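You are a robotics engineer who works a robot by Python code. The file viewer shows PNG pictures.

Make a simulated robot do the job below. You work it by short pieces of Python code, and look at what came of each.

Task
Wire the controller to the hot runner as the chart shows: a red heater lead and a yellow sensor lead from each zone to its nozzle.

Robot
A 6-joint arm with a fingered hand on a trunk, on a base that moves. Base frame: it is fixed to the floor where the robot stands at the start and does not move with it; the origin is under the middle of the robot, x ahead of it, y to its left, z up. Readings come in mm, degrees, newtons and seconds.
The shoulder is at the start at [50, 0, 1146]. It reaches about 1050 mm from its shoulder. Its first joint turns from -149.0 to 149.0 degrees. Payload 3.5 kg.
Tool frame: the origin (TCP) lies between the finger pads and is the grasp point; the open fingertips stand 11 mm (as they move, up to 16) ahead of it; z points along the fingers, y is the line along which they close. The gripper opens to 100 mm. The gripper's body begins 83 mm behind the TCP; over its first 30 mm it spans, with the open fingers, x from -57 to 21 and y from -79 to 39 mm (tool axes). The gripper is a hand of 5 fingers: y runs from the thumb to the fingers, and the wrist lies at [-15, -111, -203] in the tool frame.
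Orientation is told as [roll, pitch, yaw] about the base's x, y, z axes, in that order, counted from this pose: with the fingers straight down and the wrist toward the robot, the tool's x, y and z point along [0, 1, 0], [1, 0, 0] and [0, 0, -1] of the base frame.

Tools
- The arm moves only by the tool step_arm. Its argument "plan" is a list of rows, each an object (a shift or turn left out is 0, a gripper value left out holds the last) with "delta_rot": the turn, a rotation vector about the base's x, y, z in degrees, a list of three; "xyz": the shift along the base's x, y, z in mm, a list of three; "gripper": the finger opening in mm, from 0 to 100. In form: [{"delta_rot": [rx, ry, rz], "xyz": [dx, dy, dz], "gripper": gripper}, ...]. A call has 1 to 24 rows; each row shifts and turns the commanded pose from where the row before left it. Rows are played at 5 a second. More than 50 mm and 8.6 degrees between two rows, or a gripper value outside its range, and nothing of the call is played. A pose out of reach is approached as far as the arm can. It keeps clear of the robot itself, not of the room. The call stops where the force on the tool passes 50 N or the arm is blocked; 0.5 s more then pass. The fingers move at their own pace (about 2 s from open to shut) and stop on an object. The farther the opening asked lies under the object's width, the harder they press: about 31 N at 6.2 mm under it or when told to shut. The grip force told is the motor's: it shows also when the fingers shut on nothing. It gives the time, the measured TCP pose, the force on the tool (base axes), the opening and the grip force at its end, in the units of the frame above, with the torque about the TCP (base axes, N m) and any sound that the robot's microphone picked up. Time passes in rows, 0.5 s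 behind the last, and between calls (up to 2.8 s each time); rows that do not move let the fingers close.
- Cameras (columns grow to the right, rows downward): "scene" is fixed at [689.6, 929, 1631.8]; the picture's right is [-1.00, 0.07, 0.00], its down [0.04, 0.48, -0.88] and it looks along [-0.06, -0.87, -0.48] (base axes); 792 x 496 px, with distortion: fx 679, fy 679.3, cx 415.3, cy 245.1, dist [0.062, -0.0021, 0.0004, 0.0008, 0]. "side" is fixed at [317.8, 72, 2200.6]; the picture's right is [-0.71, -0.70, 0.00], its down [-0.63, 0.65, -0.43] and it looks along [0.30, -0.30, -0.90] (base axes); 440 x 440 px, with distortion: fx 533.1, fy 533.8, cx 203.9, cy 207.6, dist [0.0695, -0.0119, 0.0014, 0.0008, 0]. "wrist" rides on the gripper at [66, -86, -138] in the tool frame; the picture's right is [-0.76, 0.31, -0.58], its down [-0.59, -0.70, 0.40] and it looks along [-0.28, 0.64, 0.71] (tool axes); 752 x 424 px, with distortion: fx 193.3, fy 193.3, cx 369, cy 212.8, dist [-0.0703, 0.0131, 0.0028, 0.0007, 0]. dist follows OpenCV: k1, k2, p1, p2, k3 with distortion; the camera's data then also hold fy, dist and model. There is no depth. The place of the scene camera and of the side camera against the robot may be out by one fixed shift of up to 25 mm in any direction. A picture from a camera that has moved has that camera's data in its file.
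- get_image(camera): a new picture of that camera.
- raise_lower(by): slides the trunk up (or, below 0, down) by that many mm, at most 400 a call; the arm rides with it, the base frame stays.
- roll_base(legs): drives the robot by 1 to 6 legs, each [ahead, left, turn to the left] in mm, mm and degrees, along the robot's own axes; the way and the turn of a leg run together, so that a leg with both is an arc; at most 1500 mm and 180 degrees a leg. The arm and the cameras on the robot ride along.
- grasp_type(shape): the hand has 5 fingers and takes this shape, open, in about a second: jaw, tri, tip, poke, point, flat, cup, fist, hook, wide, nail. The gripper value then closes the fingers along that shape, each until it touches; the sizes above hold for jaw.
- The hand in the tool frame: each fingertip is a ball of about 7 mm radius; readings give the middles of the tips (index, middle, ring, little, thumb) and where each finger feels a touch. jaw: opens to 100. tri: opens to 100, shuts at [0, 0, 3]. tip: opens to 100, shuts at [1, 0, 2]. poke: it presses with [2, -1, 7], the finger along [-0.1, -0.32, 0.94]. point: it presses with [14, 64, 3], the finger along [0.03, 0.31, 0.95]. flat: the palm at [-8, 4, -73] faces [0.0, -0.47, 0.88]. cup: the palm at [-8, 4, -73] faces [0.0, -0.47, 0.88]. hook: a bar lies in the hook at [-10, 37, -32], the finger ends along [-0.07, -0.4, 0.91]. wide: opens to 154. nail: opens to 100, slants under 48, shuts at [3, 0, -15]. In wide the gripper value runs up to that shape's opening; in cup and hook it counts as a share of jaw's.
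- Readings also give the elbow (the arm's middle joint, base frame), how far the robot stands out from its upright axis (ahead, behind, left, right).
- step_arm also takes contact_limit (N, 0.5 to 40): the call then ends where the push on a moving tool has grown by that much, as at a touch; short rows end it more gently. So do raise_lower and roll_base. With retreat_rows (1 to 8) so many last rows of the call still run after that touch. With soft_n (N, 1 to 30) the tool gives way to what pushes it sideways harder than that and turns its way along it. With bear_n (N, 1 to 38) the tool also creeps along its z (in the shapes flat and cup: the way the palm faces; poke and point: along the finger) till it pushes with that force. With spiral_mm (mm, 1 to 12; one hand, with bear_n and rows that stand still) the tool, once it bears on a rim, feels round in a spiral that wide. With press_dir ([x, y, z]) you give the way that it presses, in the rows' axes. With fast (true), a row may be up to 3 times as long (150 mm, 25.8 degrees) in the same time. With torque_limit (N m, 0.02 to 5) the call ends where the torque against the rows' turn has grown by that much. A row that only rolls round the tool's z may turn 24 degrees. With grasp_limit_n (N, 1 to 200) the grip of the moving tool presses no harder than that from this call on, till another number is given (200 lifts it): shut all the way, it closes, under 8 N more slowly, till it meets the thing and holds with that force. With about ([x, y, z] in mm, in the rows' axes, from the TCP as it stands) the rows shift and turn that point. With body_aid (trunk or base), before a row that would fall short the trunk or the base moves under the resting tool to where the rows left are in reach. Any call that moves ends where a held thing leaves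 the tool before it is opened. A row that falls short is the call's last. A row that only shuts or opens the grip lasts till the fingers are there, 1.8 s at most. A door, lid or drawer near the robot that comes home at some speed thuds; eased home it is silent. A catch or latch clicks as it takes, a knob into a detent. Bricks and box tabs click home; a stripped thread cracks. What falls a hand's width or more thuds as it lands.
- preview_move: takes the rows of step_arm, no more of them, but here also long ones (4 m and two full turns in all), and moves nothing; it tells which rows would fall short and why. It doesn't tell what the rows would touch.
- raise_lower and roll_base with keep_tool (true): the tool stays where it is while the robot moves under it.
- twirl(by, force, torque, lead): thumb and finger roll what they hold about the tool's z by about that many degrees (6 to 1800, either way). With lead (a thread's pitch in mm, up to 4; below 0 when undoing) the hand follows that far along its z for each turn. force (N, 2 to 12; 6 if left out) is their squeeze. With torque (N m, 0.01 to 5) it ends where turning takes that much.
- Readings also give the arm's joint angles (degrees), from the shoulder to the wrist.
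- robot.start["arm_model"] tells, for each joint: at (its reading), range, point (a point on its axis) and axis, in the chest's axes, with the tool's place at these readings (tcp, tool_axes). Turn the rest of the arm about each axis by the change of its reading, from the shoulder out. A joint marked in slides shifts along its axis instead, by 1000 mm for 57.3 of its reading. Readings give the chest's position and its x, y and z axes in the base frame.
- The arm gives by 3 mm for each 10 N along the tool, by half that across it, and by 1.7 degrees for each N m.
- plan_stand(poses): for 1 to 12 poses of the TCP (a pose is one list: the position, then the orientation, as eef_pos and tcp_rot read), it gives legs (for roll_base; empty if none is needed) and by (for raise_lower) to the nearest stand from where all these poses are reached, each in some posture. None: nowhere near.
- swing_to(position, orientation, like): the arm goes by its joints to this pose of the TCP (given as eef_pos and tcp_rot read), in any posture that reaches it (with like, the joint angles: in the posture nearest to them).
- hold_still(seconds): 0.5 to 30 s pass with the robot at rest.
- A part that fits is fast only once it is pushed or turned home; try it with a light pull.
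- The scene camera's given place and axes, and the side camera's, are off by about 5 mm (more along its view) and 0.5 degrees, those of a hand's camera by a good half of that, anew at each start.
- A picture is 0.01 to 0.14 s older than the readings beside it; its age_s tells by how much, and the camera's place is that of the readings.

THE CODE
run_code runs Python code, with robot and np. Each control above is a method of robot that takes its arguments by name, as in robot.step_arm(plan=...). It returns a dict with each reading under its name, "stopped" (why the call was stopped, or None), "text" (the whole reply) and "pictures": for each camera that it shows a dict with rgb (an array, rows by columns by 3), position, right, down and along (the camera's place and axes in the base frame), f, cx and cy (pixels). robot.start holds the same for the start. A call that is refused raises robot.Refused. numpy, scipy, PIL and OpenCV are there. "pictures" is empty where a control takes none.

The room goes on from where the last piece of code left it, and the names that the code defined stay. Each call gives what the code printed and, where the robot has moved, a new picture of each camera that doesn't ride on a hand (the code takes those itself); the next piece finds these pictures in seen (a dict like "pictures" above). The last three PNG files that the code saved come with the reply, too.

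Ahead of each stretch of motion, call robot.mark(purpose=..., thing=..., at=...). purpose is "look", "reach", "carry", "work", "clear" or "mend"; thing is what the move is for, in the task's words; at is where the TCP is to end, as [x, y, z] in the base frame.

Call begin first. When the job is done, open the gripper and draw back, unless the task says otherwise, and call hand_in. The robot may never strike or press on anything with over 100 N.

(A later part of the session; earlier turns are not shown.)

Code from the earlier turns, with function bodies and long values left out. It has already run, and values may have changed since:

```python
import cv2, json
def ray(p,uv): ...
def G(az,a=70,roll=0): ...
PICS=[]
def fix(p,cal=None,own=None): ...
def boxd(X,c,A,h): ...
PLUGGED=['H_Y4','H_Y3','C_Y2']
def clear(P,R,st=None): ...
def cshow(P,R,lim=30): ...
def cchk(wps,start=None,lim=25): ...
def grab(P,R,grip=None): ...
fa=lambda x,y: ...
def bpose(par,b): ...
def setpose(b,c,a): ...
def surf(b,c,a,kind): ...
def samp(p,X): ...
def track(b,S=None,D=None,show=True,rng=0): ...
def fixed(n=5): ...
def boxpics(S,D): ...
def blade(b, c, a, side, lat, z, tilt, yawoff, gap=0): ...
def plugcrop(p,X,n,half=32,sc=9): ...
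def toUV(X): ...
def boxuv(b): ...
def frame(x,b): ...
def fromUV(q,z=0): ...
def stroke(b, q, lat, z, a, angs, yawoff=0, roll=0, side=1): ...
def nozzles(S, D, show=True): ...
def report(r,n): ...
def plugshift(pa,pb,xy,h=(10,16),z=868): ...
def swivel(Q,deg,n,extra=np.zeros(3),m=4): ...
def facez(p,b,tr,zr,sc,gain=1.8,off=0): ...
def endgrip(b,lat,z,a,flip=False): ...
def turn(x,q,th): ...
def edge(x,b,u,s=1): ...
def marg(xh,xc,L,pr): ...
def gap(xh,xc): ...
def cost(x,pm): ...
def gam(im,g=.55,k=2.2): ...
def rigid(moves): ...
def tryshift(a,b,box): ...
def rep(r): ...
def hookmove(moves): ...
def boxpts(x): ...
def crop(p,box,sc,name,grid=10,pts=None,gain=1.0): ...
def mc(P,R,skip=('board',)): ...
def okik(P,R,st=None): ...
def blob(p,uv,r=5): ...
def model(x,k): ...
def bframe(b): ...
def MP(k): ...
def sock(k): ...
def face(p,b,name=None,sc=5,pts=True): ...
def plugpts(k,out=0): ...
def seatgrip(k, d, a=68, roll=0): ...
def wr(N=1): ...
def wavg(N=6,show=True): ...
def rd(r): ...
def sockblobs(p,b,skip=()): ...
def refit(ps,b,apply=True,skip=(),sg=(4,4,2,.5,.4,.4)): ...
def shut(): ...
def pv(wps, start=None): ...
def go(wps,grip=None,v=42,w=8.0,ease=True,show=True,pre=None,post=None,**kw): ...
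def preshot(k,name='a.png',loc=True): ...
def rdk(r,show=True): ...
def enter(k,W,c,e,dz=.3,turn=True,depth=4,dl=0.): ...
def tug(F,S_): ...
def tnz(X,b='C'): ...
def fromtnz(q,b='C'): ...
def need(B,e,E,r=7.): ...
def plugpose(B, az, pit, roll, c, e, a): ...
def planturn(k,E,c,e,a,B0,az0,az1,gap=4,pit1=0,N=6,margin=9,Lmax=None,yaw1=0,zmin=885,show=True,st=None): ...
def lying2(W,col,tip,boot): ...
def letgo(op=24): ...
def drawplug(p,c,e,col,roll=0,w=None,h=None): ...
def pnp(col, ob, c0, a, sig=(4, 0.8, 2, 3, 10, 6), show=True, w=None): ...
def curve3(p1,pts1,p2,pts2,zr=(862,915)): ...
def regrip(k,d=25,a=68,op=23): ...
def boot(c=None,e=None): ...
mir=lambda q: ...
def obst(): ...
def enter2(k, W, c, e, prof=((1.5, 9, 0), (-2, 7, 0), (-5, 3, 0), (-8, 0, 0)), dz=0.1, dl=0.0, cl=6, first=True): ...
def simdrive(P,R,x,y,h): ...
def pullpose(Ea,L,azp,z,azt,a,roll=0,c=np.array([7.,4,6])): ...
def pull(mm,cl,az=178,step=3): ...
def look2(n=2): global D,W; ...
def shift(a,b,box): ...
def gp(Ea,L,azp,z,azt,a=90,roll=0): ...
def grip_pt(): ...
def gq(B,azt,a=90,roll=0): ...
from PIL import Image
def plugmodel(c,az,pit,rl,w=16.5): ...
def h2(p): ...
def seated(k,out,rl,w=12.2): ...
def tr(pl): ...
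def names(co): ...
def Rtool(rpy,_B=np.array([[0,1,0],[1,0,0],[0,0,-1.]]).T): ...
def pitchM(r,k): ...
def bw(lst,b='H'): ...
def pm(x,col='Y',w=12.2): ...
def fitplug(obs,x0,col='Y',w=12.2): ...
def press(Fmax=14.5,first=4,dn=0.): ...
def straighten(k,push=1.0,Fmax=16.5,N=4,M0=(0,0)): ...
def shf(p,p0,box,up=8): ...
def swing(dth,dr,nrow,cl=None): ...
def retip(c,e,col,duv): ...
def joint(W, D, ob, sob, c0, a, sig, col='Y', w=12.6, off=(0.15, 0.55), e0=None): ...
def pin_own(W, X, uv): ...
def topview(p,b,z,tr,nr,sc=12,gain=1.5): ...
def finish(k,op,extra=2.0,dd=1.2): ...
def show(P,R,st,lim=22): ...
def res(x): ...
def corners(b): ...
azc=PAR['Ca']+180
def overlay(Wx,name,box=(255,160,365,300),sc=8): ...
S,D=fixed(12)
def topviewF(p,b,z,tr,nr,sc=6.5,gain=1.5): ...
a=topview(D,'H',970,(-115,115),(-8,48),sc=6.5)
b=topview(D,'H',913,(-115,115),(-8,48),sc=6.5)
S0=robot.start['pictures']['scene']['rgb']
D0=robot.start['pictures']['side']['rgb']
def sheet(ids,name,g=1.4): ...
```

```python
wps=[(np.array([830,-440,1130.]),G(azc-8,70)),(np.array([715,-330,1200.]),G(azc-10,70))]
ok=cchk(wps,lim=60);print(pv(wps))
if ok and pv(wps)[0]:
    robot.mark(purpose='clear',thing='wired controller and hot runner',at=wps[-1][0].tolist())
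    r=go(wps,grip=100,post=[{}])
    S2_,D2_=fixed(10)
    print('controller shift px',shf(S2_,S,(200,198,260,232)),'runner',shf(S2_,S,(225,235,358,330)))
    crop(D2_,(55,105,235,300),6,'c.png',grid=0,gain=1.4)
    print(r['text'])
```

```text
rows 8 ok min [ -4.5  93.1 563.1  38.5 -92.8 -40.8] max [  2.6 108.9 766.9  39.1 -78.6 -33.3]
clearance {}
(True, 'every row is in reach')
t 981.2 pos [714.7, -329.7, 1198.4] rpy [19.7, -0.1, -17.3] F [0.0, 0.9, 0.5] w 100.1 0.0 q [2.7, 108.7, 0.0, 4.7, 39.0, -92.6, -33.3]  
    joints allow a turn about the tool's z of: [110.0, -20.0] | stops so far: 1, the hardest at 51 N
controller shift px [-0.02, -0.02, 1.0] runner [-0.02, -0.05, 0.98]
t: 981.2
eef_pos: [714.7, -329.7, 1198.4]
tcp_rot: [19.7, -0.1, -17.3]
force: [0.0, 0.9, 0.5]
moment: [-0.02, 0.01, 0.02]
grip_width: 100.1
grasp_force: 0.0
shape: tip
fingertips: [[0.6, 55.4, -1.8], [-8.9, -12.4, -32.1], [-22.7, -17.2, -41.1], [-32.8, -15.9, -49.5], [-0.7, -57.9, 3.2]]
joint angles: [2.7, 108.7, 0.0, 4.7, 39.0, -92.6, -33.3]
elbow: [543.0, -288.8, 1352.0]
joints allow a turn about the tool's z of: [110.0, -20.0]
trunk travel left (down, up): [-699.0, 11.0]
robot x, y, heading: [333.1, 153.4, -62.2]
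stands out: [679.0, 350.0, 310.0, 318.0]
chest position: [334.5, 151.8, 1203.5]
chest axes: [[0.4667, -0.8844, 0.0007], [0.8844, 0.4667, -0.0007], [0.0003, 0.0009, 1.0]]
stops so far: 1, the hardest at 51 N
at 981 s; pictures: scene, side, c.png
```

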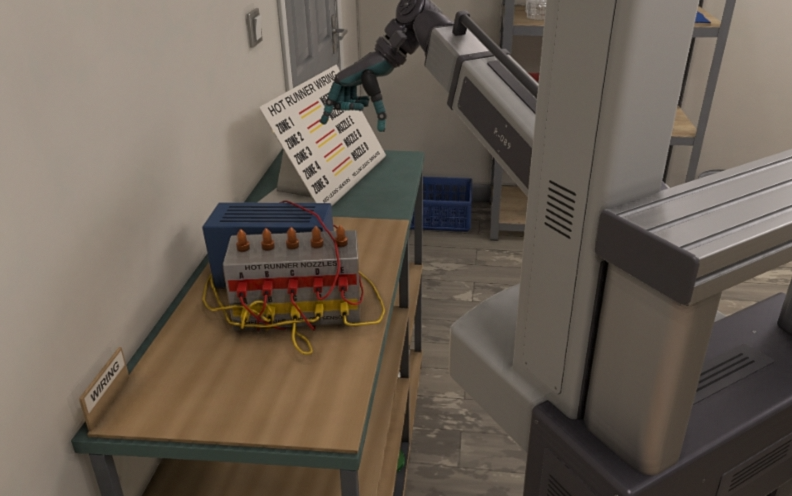

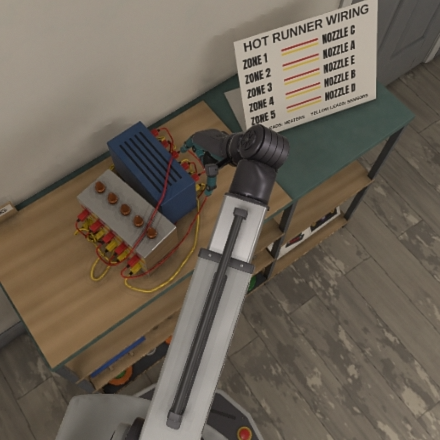

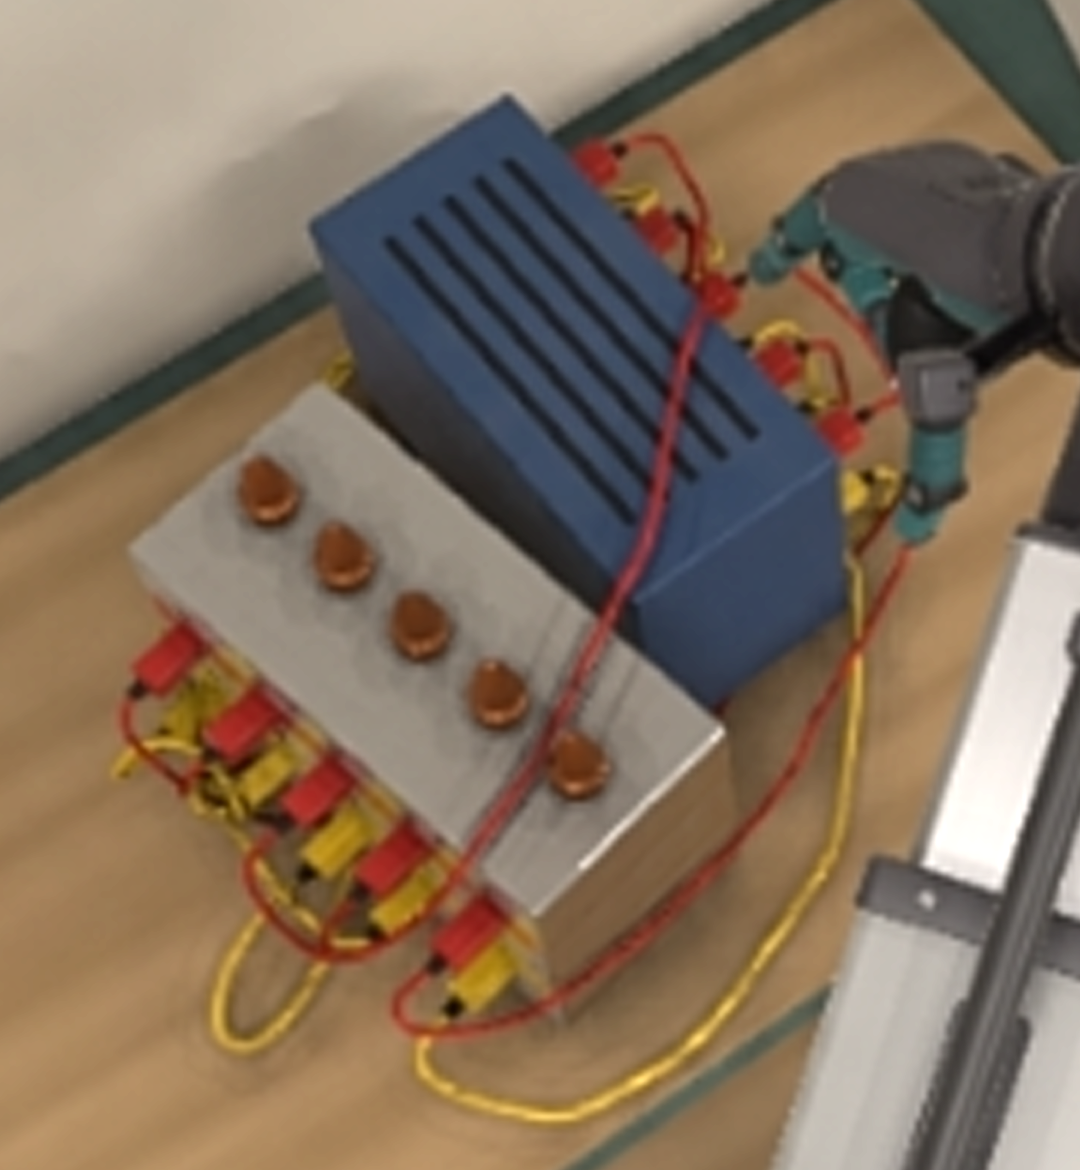

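```python
def box(px):
    q=fix(D2_);d=ray(q,np.array(px,float));Pq=q['position']+d*((1007.6-q['position'][2])/d[:,2])[:,None]
    c=Pq.mean(0);u=(Pq[3]-Pq[0]+Pq[2]-Pq[1]);return c[:2],np.degrees(np.arctan2(u[1],u[0])),np.linalg.norm(u)/2
crop(D0,(60,105,215,290),6,'a.png',grid=10,gain=1.4)
C0_=box([(129.4,130.2),(166.5,118.7),(199,189.5),(159.5,200.5)]);C1_=box([(106.6,143),(139.8,120.7),(194.8,181.5),(161.2,205.3)])
H0_=box([(72,194),(103.5,171),(170.5,230),(139.5,256)]);H1_=box([(76.4,196.5),(108,168.5),(175.5,227),(144.3,257.5)])
for a,b in((C0_,C1_),(H0_,H1_)): print(a,b,'shift',np.linalg.norm(a[0]-b[0]).round(1),'turn',round(b[1]-a[1],1))
```

```text
(array([ 873.3, -369. ]), np.float64(157.07697168162335), np.float64(227.65688566402517)) (array([ 890.8, -339. ]), np.float64(173.66091754183387), np.float64(235.11624729847205)) shift 34.8 turn 16.6
(array([ 838.1, -191.5]), np.float64(-178.48763590728439), np.float64(240.12024423943694)) (array([ 830.7, -200.3]), np.float64(-178.07883210114093), np.float64(239.1955208258238)) shift 11.5 turn 0.4
at 981 s; pictures: a.png
```

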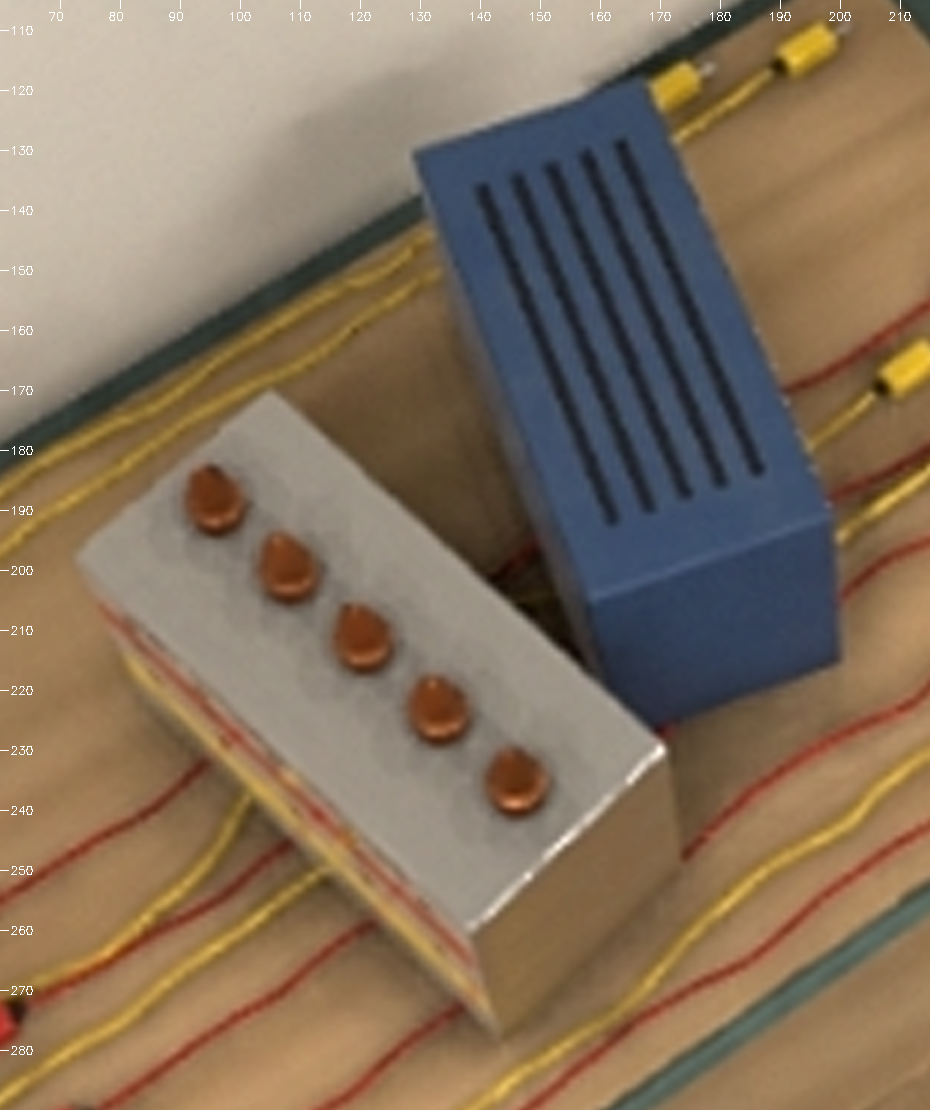

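Request:
hand_in()

```text
Handed in.
```

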